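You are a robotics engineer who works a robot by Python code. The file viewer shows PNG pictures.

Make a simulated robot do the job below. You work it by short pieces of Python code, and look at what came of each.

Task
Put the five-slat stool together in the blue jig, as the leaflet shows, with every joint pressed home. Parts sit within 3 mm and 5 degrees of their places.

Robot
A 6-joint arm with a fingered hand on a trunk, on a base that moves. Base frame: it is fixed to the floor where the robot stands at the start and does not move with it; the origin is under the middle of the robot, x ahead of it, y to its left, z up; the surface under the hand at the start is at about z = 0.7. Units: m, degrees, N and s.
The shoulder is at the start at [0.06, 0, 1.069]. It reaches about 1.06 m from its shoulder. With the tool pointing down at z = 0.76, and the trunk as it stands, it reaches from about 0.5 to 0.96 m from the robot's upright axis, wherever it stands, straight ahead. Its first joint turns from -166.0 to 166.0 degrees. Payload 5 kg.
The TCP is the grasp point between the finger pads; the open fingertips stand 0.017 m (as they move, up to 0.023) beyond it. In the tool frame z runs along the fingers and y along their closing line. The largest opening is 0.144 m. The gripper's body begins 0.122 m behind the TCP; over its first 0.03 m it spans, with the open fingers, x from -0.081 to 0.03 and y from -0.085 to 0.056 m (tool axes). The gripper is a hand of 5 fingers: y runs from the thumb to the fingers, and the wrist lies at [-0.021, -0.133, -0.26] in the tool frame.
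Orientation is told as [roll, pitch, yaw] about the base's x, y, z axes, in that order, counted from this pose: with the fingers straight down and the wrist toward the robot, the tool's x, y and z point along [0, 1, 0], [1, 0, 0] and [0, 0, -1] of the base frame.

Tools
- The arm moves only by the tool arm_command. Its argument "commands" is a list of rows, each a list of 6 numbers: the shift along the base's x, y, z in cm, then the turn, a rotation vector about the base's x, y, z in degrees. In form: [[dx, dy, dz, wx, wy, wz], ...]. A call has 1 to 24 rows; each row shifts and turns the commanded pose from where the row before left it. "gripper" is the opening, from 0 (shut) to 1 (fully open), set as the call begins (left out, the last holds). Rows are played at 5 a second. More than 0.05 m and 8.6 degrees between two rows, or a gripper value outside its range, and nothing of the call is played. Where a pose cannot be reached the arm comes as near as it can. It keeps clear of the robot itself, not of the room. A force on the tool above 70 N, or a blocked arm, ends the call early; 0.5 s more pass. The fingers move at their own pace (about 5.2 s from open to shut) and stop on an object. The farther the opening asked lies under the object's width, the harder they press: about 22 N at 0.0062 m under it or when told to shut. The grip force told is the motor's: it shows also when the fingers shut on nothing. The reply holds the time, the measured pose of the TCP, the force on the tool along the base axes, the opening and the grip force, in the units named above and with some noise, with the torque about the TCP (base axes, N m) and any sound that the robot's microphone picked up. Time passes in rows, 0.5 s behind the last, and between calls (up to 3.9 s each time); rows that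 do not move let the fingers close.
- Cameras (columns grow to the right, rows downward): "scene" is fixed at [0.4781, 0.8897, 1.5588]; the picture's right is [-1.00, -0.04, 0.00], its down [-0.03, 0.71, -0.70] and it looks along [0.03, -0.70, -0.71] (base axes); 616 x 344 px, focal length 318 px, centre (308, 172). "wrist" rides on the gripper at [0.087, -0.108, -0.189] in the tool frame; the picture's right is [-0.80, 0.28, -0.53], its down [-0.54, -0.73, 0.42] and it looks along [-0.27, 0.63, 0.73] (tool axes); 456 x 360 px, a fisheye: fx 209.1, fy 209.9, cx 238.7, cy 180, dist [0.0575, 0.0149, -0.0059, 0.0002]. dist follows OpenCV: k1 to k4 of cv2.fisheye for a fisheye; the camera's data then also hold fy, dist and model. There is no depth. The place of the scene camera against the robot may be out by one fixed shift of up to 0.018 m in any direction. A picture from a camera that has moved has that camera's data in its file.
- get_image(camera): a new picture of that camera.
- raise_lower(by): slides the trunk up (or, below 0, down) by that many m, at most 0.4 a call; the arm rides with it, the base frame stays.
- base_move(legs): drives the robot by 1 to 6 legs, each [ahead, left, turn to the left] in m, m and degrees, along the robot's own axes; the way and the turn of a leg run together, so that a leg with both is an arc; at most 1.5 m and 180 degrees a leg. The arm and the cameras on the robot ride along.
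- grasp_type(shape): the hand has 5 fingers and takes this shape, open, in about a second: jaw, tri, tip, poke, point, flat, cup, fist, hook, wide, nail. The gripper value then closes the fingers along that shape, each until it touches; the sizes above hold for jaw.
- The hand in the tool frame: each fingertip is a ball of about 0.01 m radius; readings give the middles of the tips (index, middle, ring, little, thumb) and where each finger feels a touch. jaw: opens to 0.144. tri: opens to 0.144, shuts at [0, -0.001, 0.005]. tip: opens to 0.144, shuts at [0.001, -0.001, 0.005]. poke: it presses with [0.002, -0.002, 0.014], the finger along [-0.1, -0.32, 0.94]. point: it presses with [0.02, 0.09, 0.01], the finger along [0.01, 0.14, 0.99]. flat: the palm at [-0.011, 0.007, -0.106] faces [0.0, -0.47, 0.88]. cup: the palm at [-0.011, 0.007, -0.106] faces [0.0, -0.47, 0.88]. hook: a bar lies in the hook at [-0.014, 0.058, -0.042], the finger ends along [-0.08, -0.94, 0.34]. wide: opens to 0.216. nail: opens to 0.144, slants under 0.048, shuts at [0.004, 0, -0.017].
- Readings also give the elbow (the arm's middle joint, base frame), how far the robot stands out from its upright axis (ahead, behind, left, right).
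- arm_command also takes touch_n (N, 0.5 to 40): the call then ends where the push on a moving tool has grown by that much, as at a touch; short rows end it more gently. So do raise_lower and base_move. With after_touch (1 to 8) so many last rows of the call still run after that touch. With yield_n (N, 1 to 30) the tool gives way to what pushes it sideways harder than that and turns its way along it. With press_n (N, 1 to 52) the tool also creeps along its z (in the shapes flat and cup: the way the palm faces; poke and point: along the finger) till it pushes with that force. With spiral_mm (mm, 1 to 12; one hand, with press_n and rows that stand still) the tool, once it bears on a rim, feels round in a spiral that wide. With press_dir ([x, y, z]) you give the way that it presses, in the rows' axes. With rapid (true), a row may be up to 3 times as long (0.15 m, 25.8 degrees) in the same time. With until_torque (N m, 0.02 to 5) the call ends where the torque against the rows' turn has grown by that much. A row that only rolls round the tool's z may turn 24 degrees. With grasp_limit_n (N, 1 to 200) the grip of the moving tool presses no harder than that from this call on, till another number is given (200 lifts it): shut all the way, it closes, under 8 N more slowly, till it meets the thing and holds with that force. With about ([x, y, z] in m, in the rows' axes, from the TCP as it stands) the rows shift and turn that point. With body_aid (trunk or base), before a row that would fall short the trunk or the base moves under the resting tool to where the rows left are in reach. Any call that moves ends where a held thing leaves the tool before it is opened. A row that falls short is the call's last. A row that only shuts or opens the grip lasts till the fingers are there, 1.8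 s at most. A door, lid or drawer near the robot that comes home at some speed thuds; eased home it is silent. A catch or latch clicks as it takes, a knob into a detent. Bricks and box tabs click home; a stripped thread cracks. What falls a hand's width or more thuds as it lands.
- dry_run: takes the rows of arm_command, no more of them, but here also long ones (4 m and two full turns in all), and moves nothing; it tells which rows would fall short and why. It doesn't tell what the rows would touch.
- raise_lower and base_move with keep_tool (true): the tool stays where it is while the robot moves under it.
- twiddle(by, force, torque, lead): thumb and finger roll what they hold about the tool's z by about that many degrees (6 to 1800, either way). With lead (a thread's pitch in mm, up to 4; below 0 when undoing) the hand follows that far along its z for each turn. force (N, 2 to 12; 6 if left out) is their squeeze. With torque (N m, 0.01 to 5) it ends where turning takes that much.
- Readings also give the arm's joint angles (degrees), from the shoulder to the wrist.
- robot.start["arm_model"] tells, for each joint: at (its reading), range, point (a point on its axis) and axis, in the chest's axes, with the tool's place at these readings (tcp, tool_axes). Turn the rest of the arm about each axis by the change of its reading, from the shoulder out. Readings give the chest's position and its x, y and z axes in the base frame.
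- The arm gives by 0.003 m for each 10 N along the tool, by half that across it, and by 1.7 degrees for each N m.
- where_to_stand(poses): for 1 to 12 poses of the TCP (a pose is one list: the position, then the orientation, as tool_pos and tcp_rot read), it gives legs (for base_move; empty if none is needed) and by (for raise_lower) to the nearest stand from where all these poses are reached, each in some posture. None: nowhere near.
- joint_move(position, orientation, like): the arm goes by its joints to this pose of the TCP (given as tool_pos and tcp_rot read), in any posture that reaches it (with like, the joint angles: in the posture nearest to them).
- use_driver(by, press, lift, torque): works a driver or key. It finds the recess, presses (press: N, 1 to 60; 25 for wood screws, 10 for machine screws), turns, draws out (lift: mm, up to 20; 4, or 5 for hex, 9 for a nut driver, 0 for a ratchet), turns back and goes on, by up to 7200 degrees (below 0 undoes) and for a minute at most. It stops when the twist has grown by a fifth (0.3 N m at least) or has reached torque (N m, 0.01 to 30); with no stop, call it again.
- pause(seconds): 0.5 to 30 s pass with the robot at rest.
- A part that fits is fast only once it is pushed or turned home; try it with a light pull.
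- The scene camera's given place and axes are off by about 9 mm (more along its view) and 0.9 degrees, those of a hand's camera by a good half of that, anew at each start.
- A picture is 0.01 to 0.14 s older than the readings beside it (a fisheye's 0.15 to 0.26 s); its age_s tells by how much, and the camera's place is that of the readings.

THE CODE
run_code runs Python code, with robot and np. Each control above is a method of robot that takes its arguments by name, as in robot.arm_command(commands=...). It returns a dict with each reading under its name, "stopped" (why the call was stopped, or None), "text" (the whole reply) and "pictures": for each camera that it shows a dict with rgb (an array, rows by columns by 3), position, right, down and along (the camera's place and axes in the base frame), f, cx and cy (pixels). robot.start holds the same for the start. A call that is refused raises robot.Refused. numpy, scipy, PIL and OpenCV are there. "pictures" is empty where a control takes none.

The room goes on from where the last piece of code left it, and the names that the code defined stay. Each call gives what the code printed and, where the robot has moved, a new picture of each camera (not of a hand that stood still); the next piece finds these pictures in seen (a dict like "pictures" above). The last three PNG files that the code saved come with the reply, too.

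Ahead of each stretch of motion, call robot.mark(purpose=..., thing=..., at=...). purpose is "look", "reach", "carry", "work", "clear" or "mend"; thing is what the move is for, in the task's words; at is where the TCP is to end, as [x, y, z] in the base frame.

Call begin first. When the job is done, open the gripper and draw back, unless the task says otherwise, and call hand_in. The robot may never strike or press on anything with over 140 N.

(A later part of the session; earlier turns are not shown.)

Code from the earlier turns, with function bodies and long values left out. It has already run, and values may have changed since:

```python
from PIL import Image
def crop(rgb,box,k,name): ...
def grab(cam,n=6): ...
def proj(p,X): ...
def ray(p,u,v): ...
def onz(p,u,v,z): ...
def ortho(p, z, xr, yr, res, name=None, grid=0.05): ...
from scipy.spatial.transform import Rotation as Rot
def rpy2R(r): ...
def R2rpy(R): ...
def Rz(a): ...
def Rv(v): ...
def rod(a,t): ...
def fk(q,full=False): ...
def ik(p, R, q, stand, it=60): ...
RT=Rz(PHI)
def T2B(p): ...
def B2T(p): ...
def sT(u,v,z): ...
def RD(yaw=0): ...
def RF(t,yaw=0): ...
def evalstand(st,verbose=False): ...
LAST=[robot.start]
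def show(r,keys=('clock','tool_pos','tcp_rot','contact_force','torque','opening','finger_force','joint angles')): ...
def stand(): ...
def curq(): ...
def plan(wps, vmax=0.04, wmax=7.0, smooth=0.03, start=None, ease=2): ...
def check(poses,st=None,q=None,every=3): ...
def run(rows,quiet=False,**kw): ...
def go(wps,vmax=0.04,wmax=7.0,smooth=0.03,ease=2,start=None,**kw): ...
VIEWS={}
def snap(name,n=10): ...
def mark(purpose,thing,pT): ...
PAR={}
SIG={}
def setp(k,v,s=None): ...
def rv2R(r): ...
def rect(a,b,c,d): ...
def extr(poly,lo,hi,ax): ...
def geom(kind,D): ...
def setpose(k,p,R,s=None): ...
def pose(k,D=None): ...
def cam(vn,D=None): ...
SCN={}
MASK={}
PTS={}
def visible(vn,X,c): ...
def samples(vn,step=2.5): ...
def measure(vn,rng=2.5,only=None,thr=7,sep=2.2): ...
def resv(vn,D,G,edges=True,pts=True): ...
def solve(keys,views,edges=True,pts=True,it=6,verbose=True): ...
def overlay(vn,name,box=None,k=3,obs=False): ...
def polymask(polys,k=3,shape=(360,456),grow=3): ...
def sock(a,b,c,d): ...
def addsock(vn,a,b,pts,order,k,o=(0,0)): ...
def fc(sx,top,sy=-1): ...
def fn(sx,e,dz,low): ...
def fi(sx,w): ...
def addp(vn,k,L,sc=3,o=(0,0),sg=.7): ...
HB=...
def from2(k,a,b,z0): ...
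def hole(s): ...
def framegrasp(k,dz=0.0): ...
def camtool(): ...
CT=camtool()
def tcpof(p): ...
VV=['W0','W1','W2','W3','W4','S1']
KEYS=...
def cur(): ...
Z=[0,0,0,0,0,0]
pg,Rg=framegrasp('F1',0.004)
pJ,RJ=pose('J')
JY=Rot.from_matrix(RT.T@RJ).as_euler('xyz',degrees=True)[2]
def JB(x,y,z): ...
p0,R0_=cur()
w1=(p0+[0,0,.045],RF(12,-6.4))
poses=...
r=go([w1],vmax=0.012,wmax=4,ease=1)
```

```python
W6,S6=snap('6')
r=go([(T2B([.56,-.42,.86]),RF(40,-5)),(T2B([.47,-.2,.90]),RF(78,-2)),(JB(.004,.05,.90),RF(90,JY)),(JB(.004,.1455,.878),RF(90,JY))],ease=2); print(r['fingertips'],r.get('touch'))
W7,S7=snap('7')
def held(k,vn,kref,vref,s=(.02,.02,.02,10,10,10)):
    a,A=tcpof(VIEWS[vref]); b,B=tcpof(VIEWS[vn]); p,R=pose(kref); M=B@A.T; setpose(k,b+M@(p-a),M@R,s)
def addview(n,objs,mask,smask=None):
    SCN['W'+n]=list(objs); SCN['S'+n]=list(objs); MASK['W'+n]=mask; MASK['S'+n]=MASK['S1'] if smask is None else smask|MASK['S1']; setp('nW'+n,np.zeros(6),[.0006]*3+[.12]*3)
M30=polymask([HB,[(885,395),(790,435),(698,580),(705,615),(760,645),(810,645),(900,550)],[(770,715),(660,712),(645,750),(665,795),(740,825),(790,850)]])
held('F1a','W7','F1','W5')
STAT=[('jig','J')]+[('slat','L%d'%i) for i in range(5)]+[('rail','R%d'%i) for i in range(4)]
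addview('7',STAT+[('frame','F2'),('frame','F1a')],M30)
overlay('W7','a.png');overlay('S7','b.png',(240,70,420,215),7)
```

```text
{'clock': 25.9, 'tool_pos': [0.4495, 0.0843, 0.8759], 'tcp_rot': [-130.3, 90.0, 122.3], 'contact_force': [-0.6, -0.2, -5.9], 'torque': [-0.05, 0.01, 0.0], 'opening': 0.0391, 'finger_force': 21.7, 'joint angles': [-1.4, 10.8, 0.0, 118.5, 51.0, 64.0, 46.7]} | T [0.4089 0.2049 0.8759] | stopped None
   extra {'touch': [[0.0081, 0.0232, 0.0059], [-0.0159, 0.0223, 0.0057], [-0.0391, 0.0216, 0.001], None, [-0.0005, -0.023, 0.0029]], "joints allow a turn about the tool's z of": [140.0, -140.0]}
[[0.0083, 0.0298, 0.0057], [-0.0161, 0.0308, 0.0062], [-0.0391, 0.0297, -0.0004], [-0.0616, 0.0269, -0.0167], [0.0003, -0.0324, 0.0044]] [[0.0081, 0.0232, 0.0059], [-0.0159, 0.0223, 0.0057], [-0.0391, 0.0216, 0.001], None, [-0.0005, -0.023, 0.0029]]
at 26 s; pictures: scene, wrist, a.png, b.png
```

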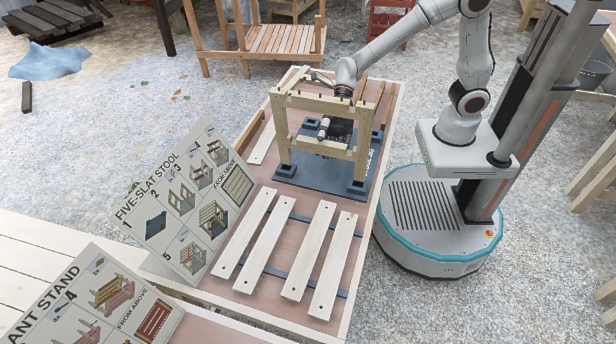

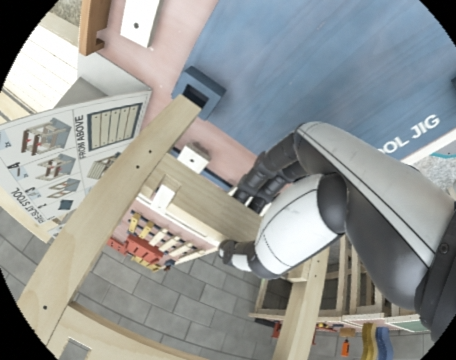

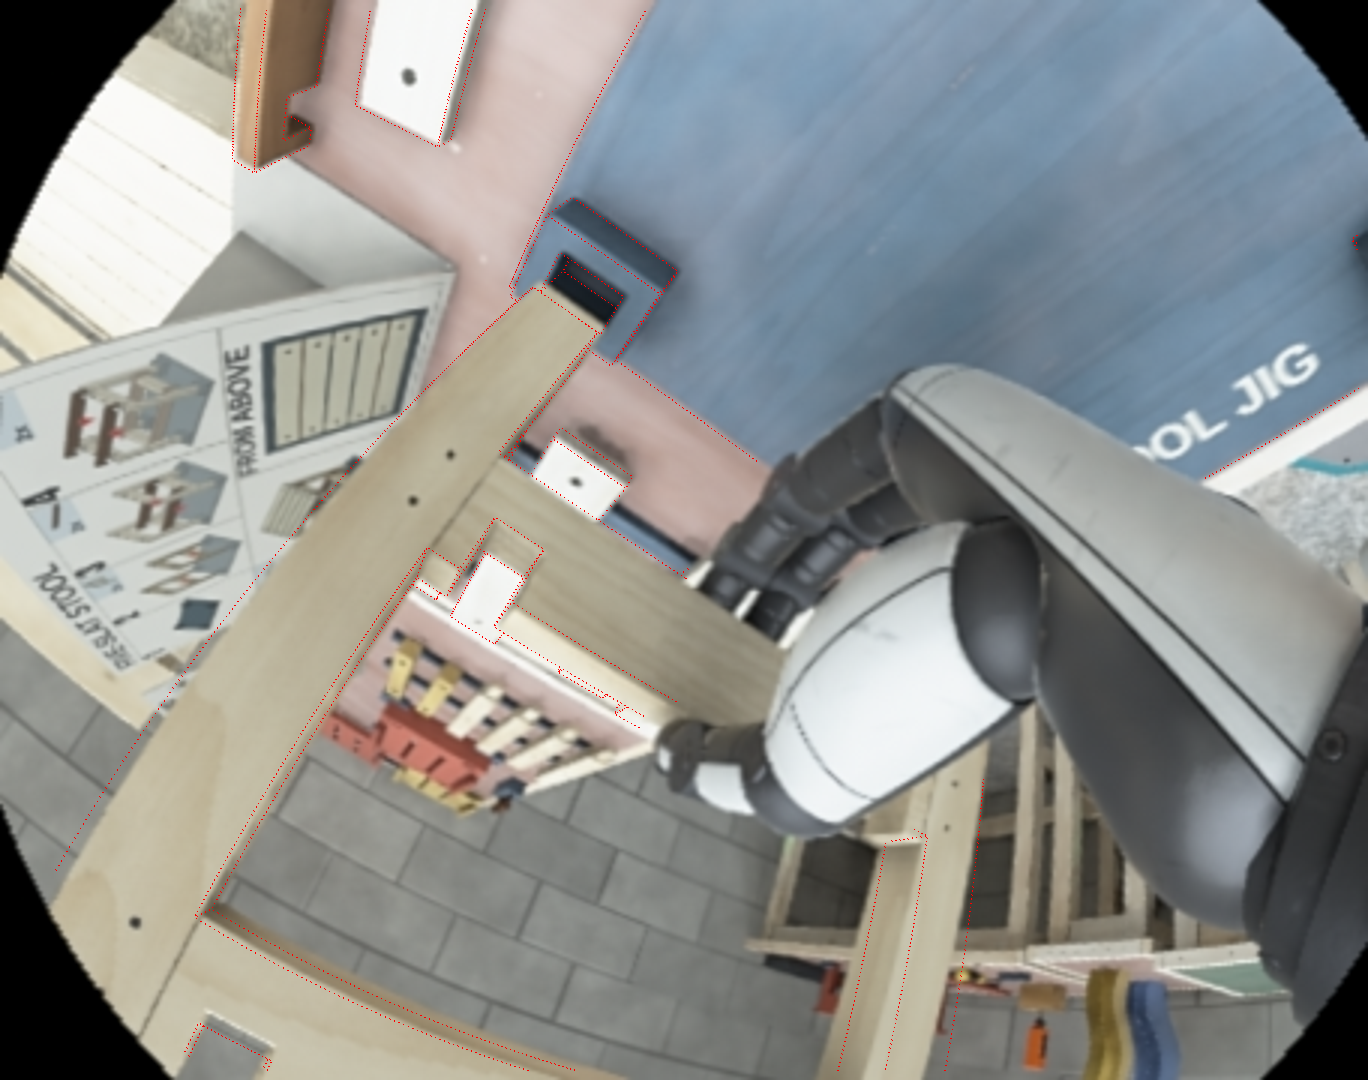

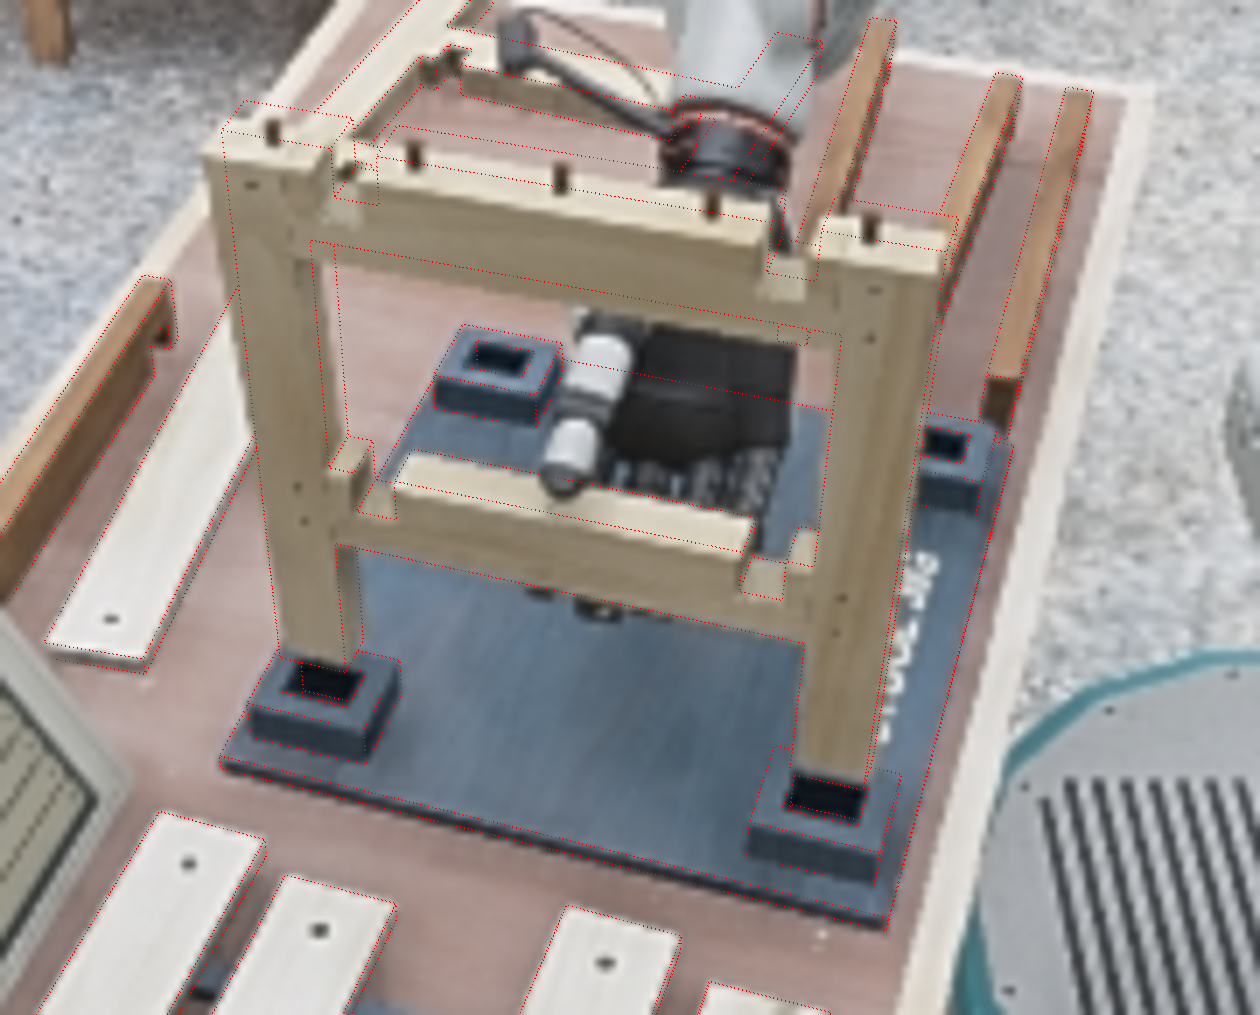

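```python
def blob(vn,uv,r=3.0,it=3):
    g=VIEWS[vn]['rgb'].astype(float).mean(2); uv=np.array(uv,float)
    for _ in range(it):
        x0,y0=int(uv[0]),int(uv[1]); n=int(r+3); ys,xs=np.mgrid[y0-n:y0+n+1,x0-n:x0+n+1]; ys=np.clip(ys,0,g.shape[0]-1); xs=np.clip(xs,0,g.shape[1]-1)
        d=np.hypot(xs+.5-uv[0],ys+.5-uv[1]); v=g[ys,xs]; bg=np.median(v[(d>r)&(d<r+1.5)]); w=np.clip(bg-v,0,None)*(d<=r); w=np.clip(w-0.2*w.max(),0,None)
        if w.sum()==0: return None,0
        uv=np.array([((xs+.5)*w).sum(),((ys+.5)*w).sum()])/w.sum()
    return uv,w.max()/0.8
setp('nail',[.1325,.289,.266,.12,.098],.01); setp('pin',[.061,.012],.01)
def nail(sx,i,sy=-1): return lambda D:(sx*D['nail'][0],sy*D['frame'][2]/2,D['nail'][1+i])
def pin(i,h=1.0): return lambda D:(i*D['pin'][0],0,D['frame'][1]+h*D['pin'][1])
def addb(vn,k,L,sc=3,o=(0,0),sg=.2,r=2.5):
    for f,uv in L:
        m,c=blob(vn,np.array(uv)/sc+o,r)
        if c>12: PTS.setdefault(vn,[]).append((k,f,m,sg))
        else: print('weak',vn,uv)
addb('W3','F1',[(nail(1,0),(228,366)),(nail(1,1),(259,347)),(nail(-1,0),(569,669)),(nail(-1,1),(590,638))])
addb('W3','F2',[(nail(1,0),(171,480)),(nail(1,1),(202,455)),(nail(-1,0),(528,791)),(nail(-1,1),(549,758))])
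addb('W4','F1',[(nail(1,0),(120,978)),(nail(1,1),(152,917)),(nail(1,2),(384,556)),(nail(1,3),(415,515))]);addb('W4','F2',[(nail(1,2),(343,733)),(nail(1,3),(372,685))])
addb('W7','F1a',[(nail(1,1),(135,922)),(nail(1,2),(413,500)),(nail(1,3),(450,454)),(nail(-1,2),(947,828)),(nail(-1,3),(955,784))])
addb('W7','L4',[(hole(1),(409,76))],r=4);addb('W7','L1',[(hole(-1),(576,482))],r=3)
addp('S7','F1a',[(fc(1,1,1),(203,153)),(fc(-1,1,1),(940,273)),(fc(1,0,1),(283,655)),(fc(-1,0,1),(866,782))],7,(240,70),1.0)
solve(['F1a','nail'],['W3','W4','W7','S7'],edges=False,verbose=False)
SCN['S7']=[('jig','J'),('frame','F1a')]; MASK['S7']=MASK['S1']|polymask([np.array([(570,315),(800,340),(770,520),(620,490),(540,500)])/7+[240,70]],1,(344,616),1)
for rg in (2.5,1.5):
    for v in ('W7','S7'): measure(v,rg)
    solve(['F1a','nW7'],['W7','S7'],verbose=False)
VV+=['W7','S7']; KEYS+=['F1a','nW7','nail']
for v in VV: measure(v,1.2)
solve(KEYS,VV)
def rel(k,ref='J'):
    p,R=pose(k); a,A=pose(ref); return A.T@(p-a),Rot.from_matrix(A.T@R).as_euler('xyz',degrees=True)
print(rel('F1a'))
overlay('W7','a.png',obs=True);overlay('S7','b.png',(240,70,420,215),7,obs=True)
Image.fromarray(W7['rgb']).crop((0,80,160,240)).rotate(-90).resize((1120,1120),Image.LANCZOS).save('c.png')
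```

```text
cost 627.4 n 5408
cw [ 0.0006  0.0019 -0.0032  0.475  -0.1564  0.0819] sd [0.0009 0.0008 0.0006 0.1008 0.1168 0.056 ]
cs [ 0.0161 -0.0136  0.0177 -0.3015 -0.09    0.9909] sd [0.0018 0.0015 0.0035 0.108  0.1083 0.0663]
iw [-0.0046 -0.2226 -0.025   0.0005  0.0019] sd [0.0014 0.4693 0.4367 0.0009 0.0006]
is [ 0.0024 -0.0188 -0.0934] sd [0.0033 0.481  0.4669]
jig [0.2647 0.291  0.0374 0.0274 0.0641 0.054  0.035  0.3503 0.3791 0.0099] sd [0.0004 0.0005 0.0003 0.0003 0.0002 0.0002 0.0006 0.0006 0.0006 0.0006]
frame [0.2998 0.3009 0.0251 0.0358 0.046  0.1314 0.0459 0.0915 0.0197 0.0233 0.0916 0.0232] sd [0.0005 0.0006 0.0002 0.0001 0.0001 0.0004 0.0002 0.0003 0.0003 0.0002 0.0003 0.0002]
slat [0.3447 0.0571 0.0117 0.2909 0.004 ] sd [0.0007 0.0002 0.0002 0.0006 0.02  ]
rail [0.3429 0.0188 0.0445 0.29   0.0272 0.023 ] sd [0.0009 0.0002 0.0002 0.0015 0.0011 0.0005]
J T [0.402  0.06   0.7039] eul [ 0.    0.   -1.17] sd [0.75 0.45 0.92 0.01 0.01 0.05]
F1 T [ 0.5853 -0.6165  0.7413] eul [-90.    -0.    -6.45] sd [0.84 1.06 0.71 0.01 0.01 0.07]
F2 T [ 0.5704 -0.5545  0.715 ] eul [-90.   -0.   -6.4] sd [0.83 1.   0.75 0.01 0.01 0.07]
nW0 [-0.0006  0.0001 -0.0003  0.1359  0.1148  0.0028] sd [0.0004 0.0005 0.0004 0.064  0.0743 0.0593]
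nW1 [ 0.0007 -0.0003  0.0008  0.0527 -0.0667 -0.04  ] sd [0.0004 0.0005 0.0004 0.0654 0.0703 0.0655]
nW2 [-0.0003  0.0007 -0.0007  0.0128  0.0095 -0.0456] sd [0.0004 0.0004 0.0004 0.0618 0.0657 0.0577]
nW3 [ 0.0005 -0.0005  0.0008 -0.1506 -0.1029  0.004 ] sd [0.0003 0.0003 0.0003 0.0657 0.0691 0.0582]
nW4 [-0.0004 -0.     -0.0004  0.1415  0.2152  0.0128] sd [0.0004 0.0004 0.0004 0.0748 0.0688 0.0662]
L0 T [0.5681 0.4734 0.7137] eul [-0.   -0.   -2.15] sd [1.2  0.92 0.97 0.01 0.01 0.14]
L1 T [0.4916 0.4938 0.7136] eul [-0.   -0.   -1.61] sd [1.08 0.8  0.83 0.01 0.01 0.1 ]
L2 T [0.358  0.4733 0.7142] eul [-0.   -0.   -2.53] sd [0.95 0.75 0.88 0.01 0.01 0.1 ]
L3 T [0.2781 0.4981 0.7147] eul [-0.   -0.   -1.23] sd [0.88 0.83 0.93 0.01 0.01 0.09]
L4 T [0.6868 0.0219 0.7028] eul [0.   0.   3.78] sd [1.1  0.59 0.86 0.01 0.01 0.08]
R0 T [ 0.376  -0.3745  0.7029] eul [ 0.   -0.    1.31] sd [0.78 1.23 0.81 0.01 0.01 0.11]
R1 T [ 0.2906 -0.3222  0.703 ] eul [-0.   -0.   -2.91] sd [0.72 0.73 0.82 0.01 0.01 0.14]
R2 T [ 0.2349 -0.3156  0.7031] eul [ 0.    0.   -0.78] sd [0.77 1.39 0.83 0.01 0.01 0.15]
R3 T [0.7558 0.0737 0.7027] eul [ 0.   -0.    1.06] sd [1.39 0.8  1.   0.01 0.01 0.13]
F1a T [0.4024 0.2039 0.7693] eul [-4.06  0.81 -1.49] sd [0.87 0.56 0.81 0.12 0.08 0.1 ]
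nW7 [ 0.0004  0.0001 -0.0001 -0.0435 -0.0999  0.0803] sd [0.0004 0.0006 0.0005 0.0903 0.0789 0.0813]
nail [0.1283 0.2889 0.2667 0.119  0.0969] sd [0.0002 0.0006 0.0006 0.0004 0.0004]
(array([-0.00259649,  0.14389773,  0.06543139]), array([-4.06489572,  0.80765814, -0.32373967]))
at 26 s; pictures: a.png, b.png, c.png
```

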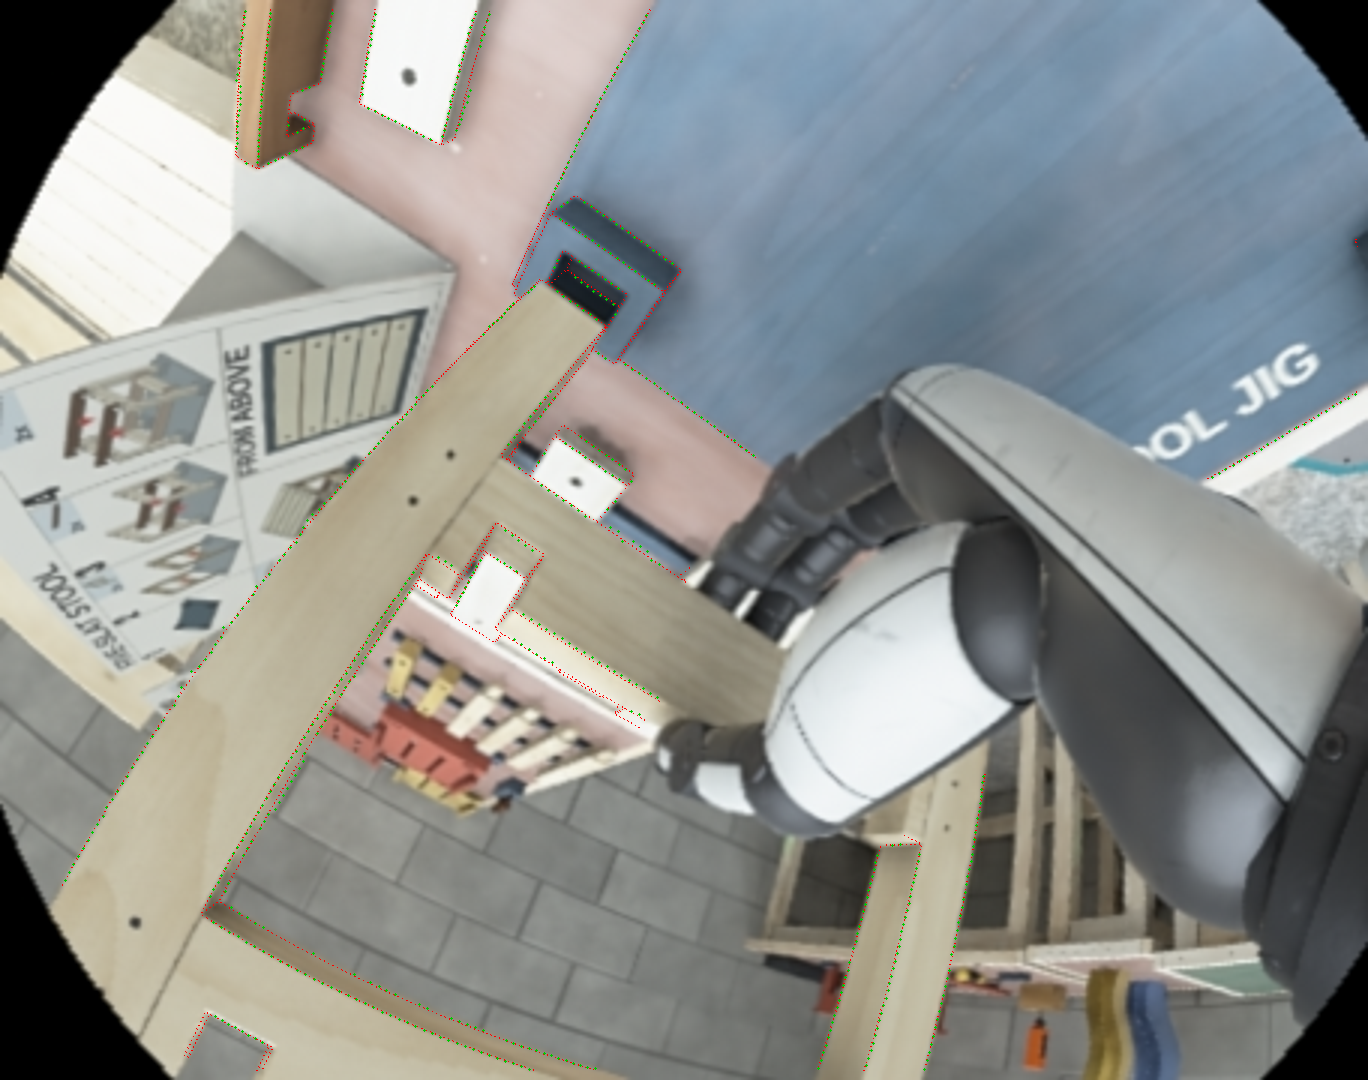

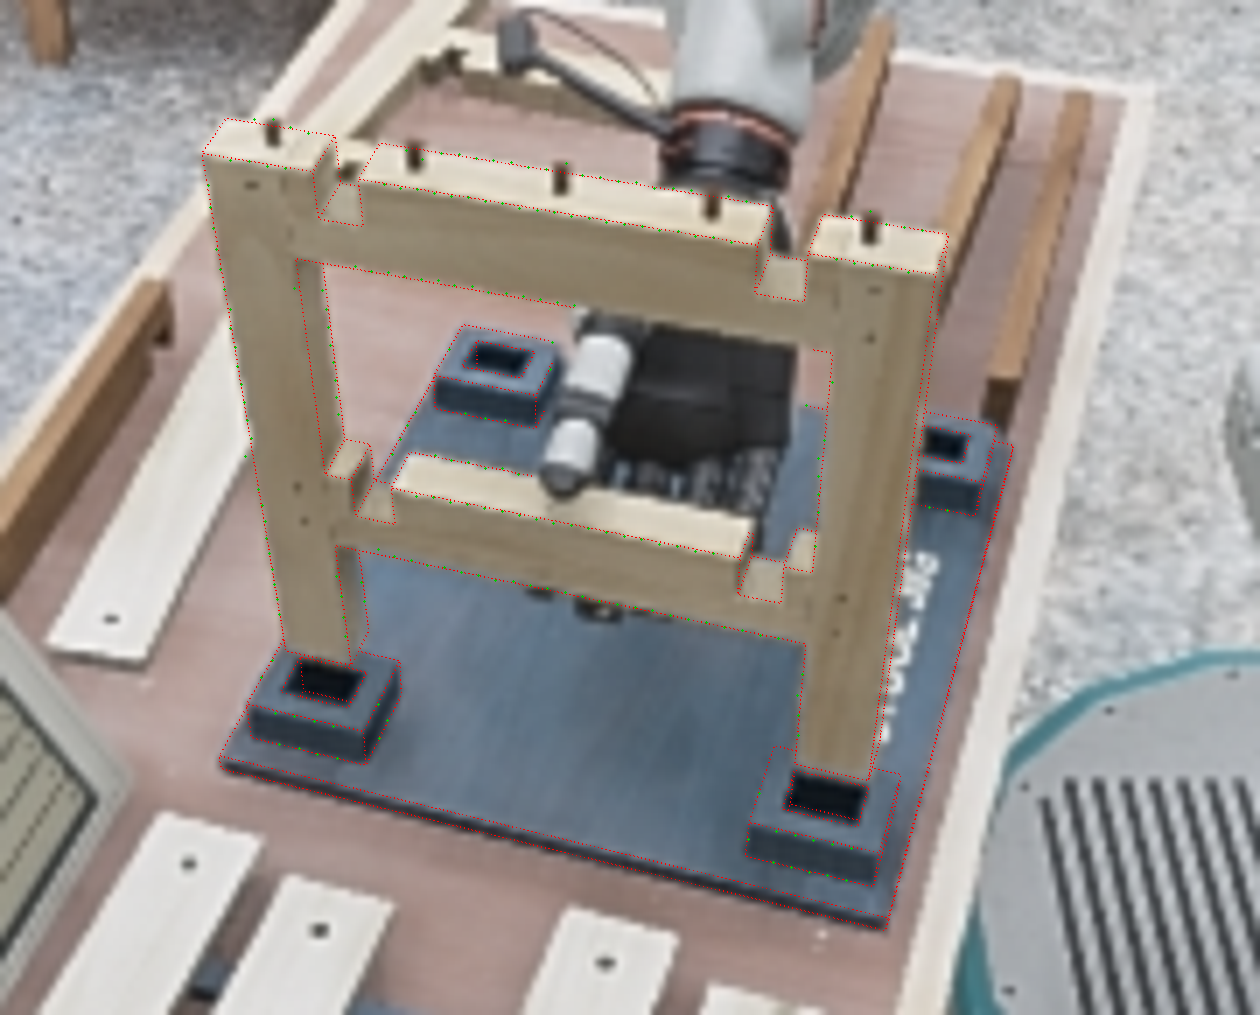

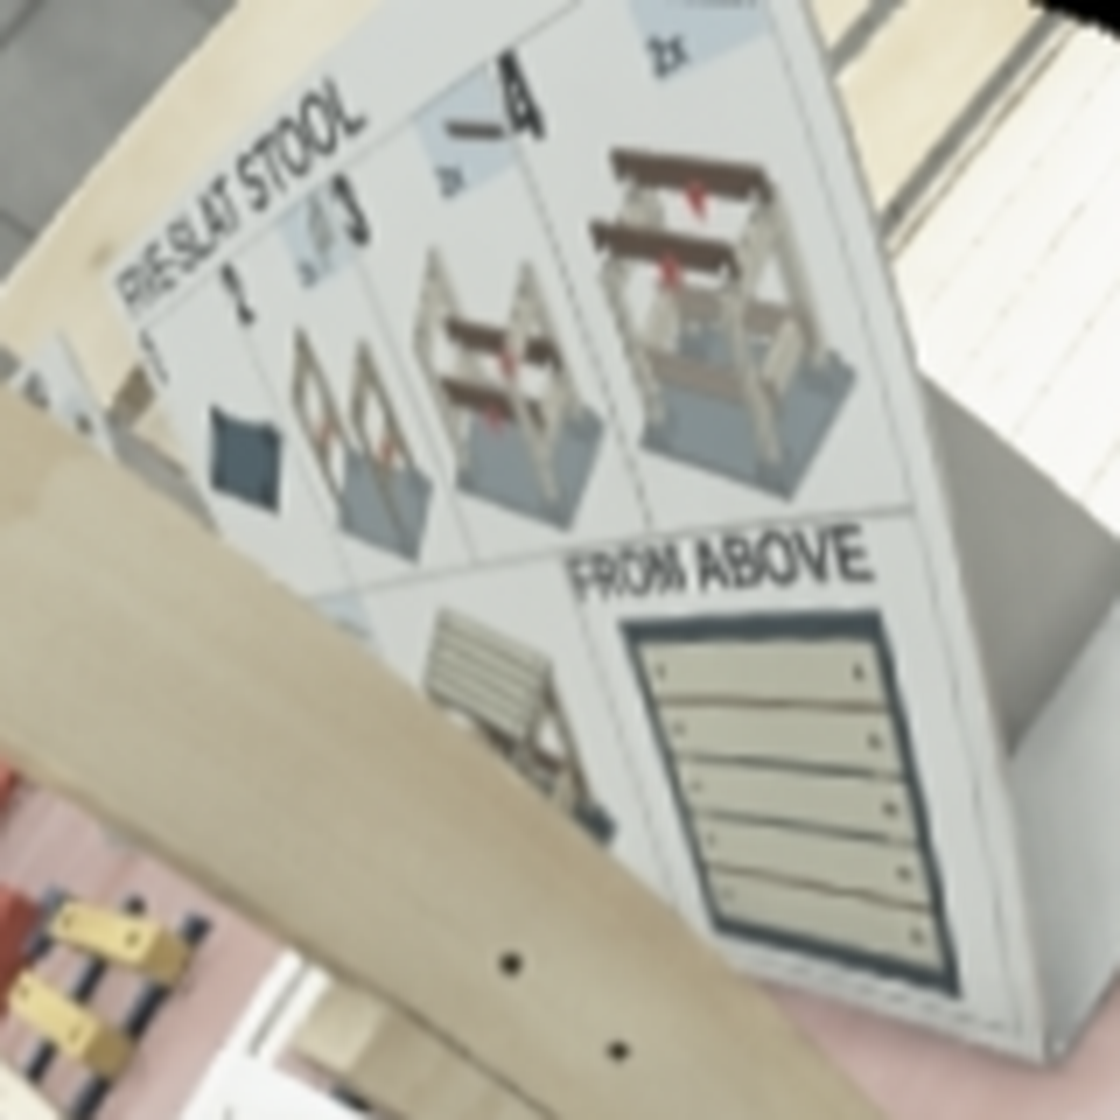

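```python
def goal(k,pj,Rj=np.eye(3),c=None):
    a,A=c or cur(); p,R=pose(k); pJ,RJ=pose('J'); M=RJ@Rj@R.T
    return pJ+RJ@np.array(pj)+M@(a-p),M@A
def refit(n,kind,k,kref,nref,objs,mask,smask,sobjs=None,extra=(),rngs=(2.5,1.5,1.2),auto=None):
    held(k,'W'+n,kref,'W'+nref); addview(n,objs+[(kind,k)],mask,smask)
    if sobjs is not None: SCN['S'+n]=sobjs+[(kind,k)]
    for rg in rngs:
        for v in ('W'+n,'S'+n): measure(v,rg)
        if auto: auto(n,k)
        solve([k,'nW'+n]+list(extra),['W'+n,'S'+n],verbose=rg==rngs[-1])
    a,b=rel(k); print('rel',np.round(a*1000,1),np.round(b,2))
def autonail(n,k):
    vn='W'+n; PTS[vn]=[]; c=cam(vn); p,R=pose(k)
    for sx,i in [(1,1),(1,2),(1,3),(-1,2),(-1,3)]:
        f=nail(sx,i); uv=proj(c,p+R@np.array(f(PAR))); m,cc=blob(vn,uv,2.5)
        if cc>15 and np.linalg.norm(m-uv)<2.5 and not MASK[vn][int(m[1]),int(m[0])]: PTS[vn].append((k,f,m,.2))
SY=PAR['jig'][1]/2
r=go([goal('F1a',[0,SY,.040])],vmax=0.012,wmax=2,ease=1)
snap('8'); refit('8','frame','F1b','F1a','7',STAT,M30,MASK['S7'],[('jig','J')],auto=autonail)
overlay('W8','a.png',(130,40,290,180),8);overlay('S8','b.png',(240,70,420,215),7)
```

```text
{'clock': 27.2, 'tool_pos': [0.447, 0.0778, 0.8513], 'tcp_rot': [172.8, 86.2, 65.5], 'contact_force': [-0.6, -0.6, -5.5], 'torque': [-0.01, -0.03, -0.04], 'opening': 0.0395, 'finger_force': 21.5, 'joint angles': [0.3, 14.5, 0.0, 120.9, 57.9, 65.2, 35.8]} | T [0.4082 0.198  0.8513] | stopped None
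   extra {'touch': [[0.0083, 0.0227, 0.0062], [-0.0151, 0.0233, 0.0053], [-0.0387, 0.0223, 0.001], None, [0.0002, -0.0238, 0.0026]], "joints allow a turn about the tool's z of": [120.0, -130.0]}
cost 134.2 n 948
F1b T [0.4048 0.2056 0.745 ] eul [-0.42 -0.06 -1.09] sd [0.21 0.35 0.16 0.11 0.06 0.07]
nW8 [ 0.0017  0.0018  0.001  -0.0044 -0.0797  0.0644] sd [0.0002 0.0002 0.0001 0.0547 0.036  0.0475]
rel [ -0.2 145.6  41.1] [-0.43 -0.06  0.08]
at 27 s; pictures: scene, wrist, a.png, b.png
```

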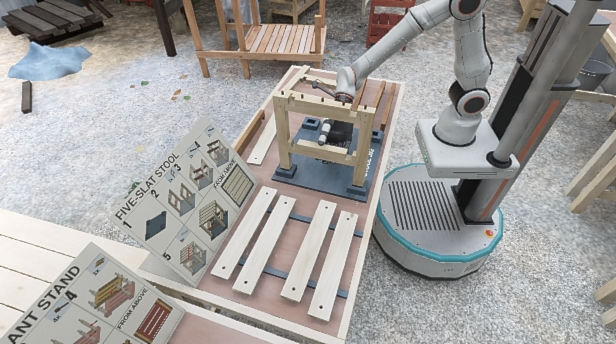

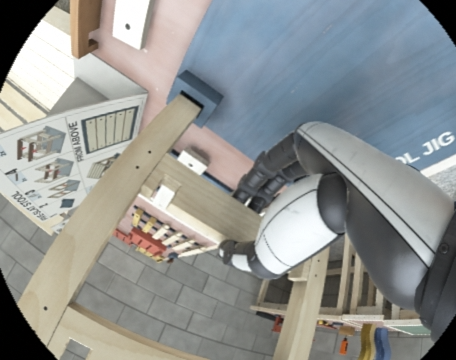

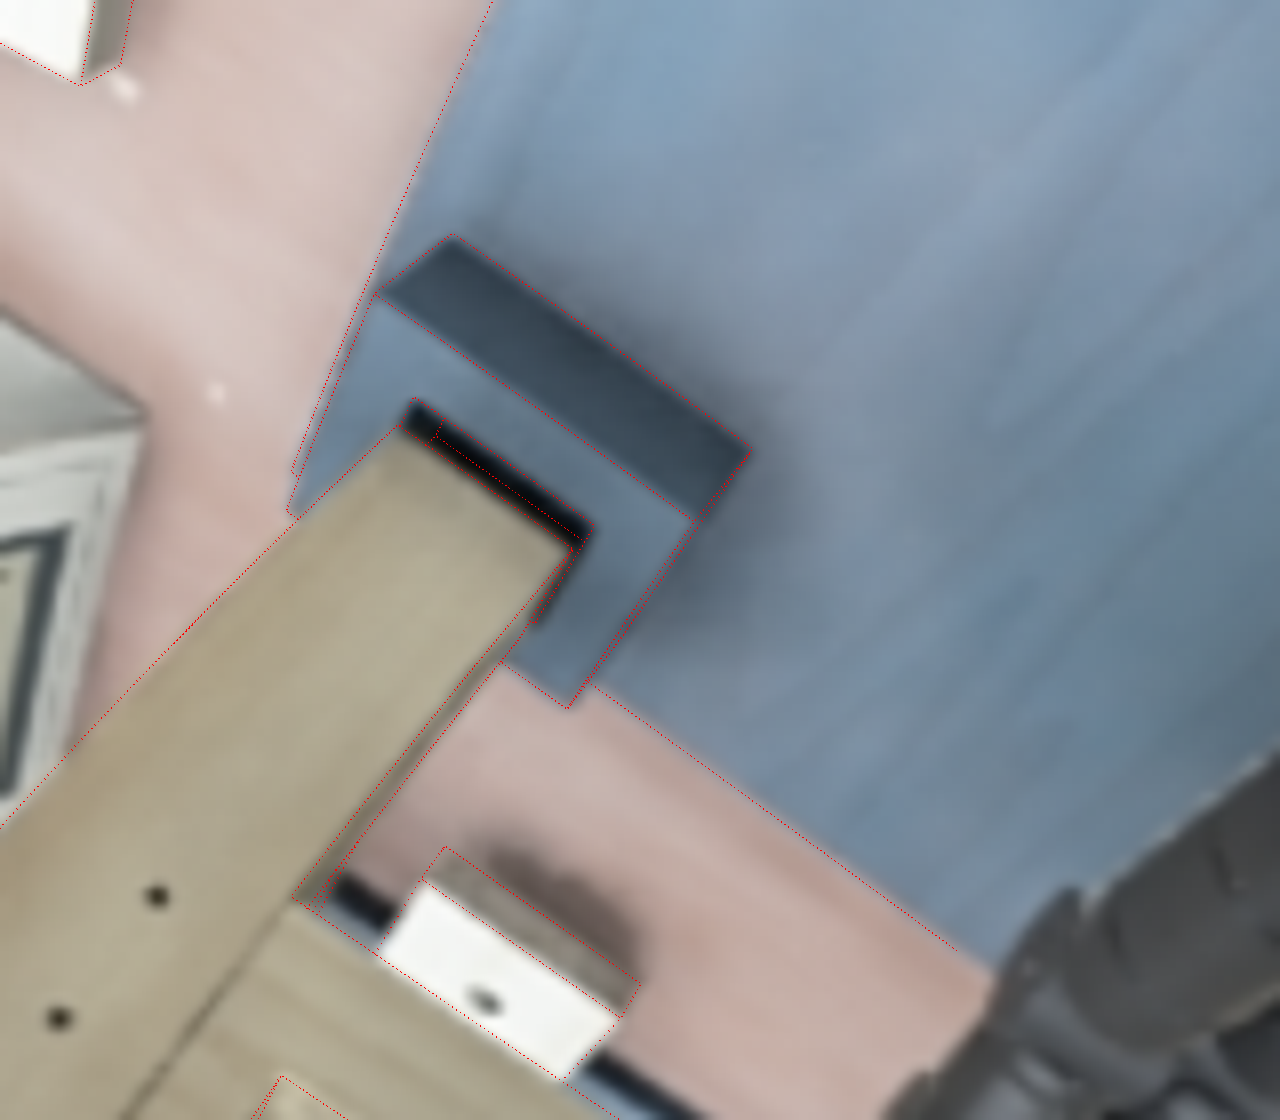

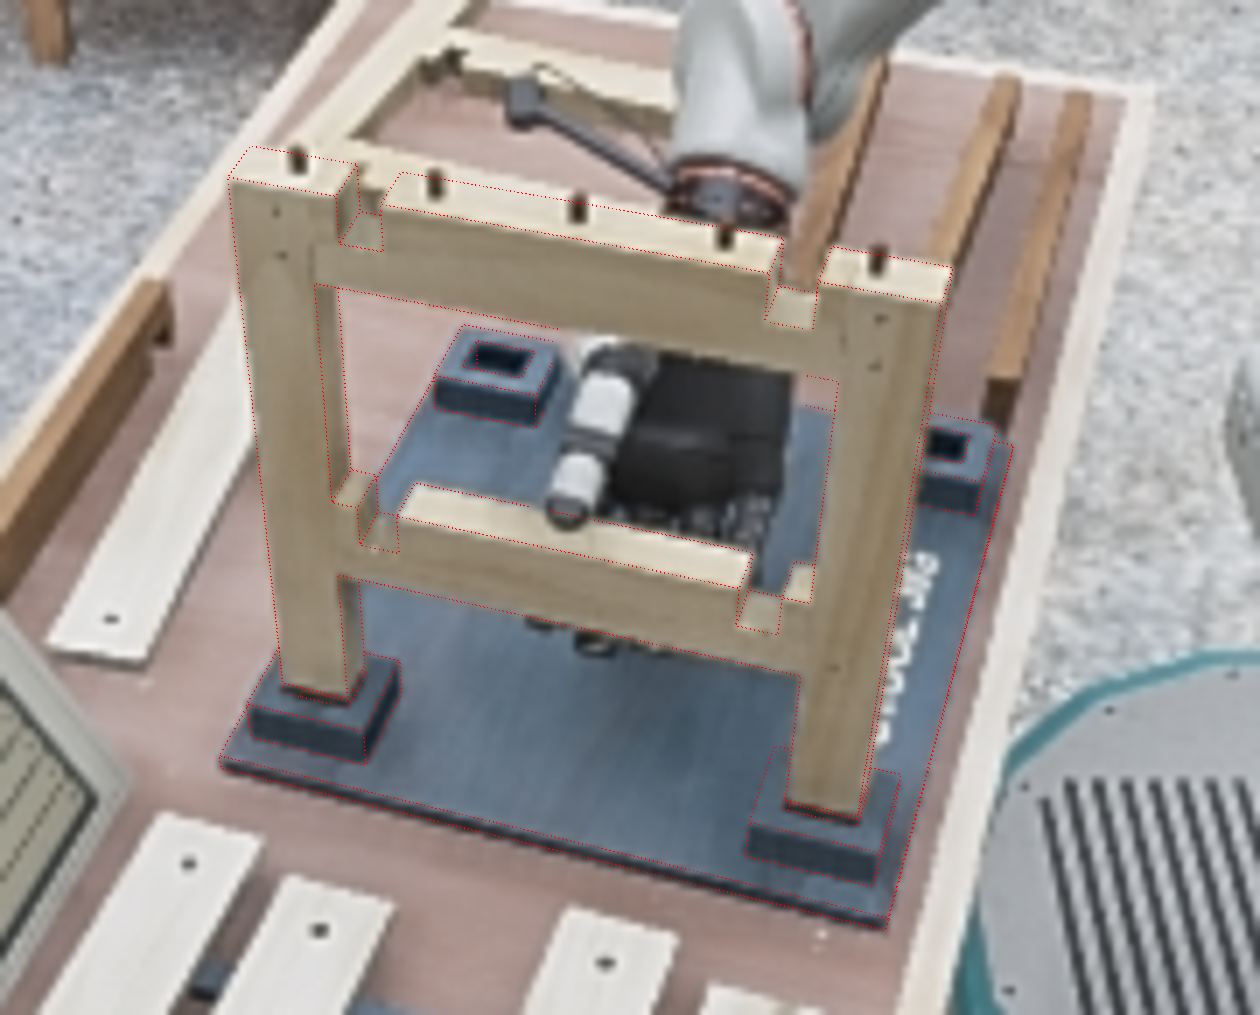

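```python
for k in PAR:
    if k[:2]=='nW': SIG[k][:]=[.001]*3+[.12]*3
def addview(n,objs,mask,smask=None):
    SCN['W'+n]=list(objs); SCN['S'+n]=list(objs); MASK['W'+n]=mask; MASK['S'+n]=MASK['S1'] if smask is None else smask|MASK['S1']; setp('nW'+n,np.zeros(6),[.001]*3+[.12]*3)
def cur():
    p=robot.get_image(camera='wrist')['pictures']['wrist']; a,R=tcpof(p); r=LAST[0]
    return (a+2*np.array(r['tool_pos']))/3,Rot.from_matrix(np.array([R,rpy2R(r['tcp_rot'])])).mean().as_matrix()
r=show(robot.arm_command(commands=[[0,0,-.3,0,0,0]]*12,touch_n=11),None)
```

```text
clock: 30.0
tool_pos: [0.4482, 0.0781, 0.8184]
tcp_rot: [171.9, 85.8, 64.5]
contact_force: [-0.4, -0.9, 3.9]
torque: [0.0, -0.05, 0.03]
opening: 0.039
finger_force: 22.0
shape: jaw
fingertips: [[0.0078, 0.029, 0.0048], [-0.0152, 0.0291, 0.0049], [-0.0394, 0.0289, -0.0003], [-0.0616, 0.0269, -0.0167], [-0.0005, -0.0327, 0.0035]]
touch: [[0.0073, 0.0217, 0.0063], [-0.0149, 0.0206, 0.0068], [-0.0393, 0.0209, 0.0009], -, [-0.0002, -0.0252, 0.0041]]
joint angles: [0.3, 18.5, 0.0, 121.5, 61.6, 64.1, 30.5]
elbow: [0.0526, -0.1721, 1.2221]
joints allow a turn about the tool's z of: [120.0, -120.0]
trunk travel left (down, up): [-0.308, 0.282]
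robot x, y, heading: [-0.1566, -0.1691, -0.1]
stands out: [0.64, 0.319, 0.319, 0.319]
chest position: [-0.1566, -0.1708, 0.8999]
chest axes: [[1.0, 0.0013, -0.0008], [-0.0013, 1.0, -0.0005], [0.0008, 0.0005, 1.0]] | T [0.4093 0.1986 0.8184] | stopped None
at 30 s; pictures: scene, wrist
```

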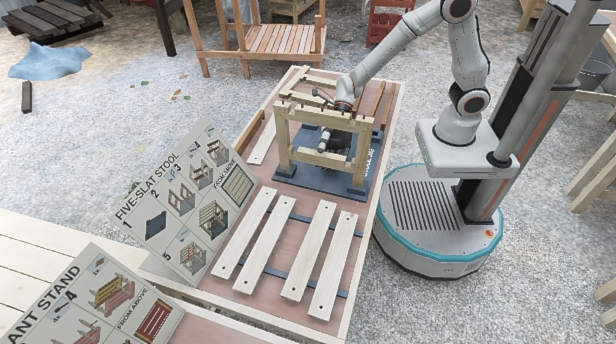

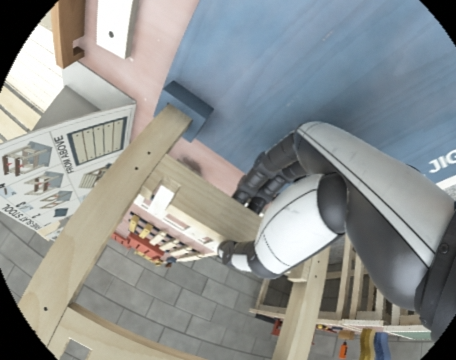

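```python
snap('9'); refit('9','frame','F1c','F1b','8',STAT,M30,MASK['S7'],[('jig','J')],auto=autonail)
overlay('W9','a.png',(130,40,290,180),8);overlay('S9','b.png',(240,70,420,215),7)
overlay('W2','c.png',(0,120,80,190),14)
```

```text
cost 116.3 n 931
F1c T [0.4054 0.2048 0.7132] eul [-0.86 -0.08 -0.94] sd [0.22 0.35 0.23 0.11 0.06 0.07]
nW9 [ 0.0013  0.0007  0.0007 -0.1162  0.0175  0.1063] sd [0.0002 0.0002 0.0002 0.0642 0.0485 0.0433]
rel [  0.4 144.8   9.3] [-0.86 -0.08  0.23]
at 30 s; pictures: a.png, b.png, c.png
```

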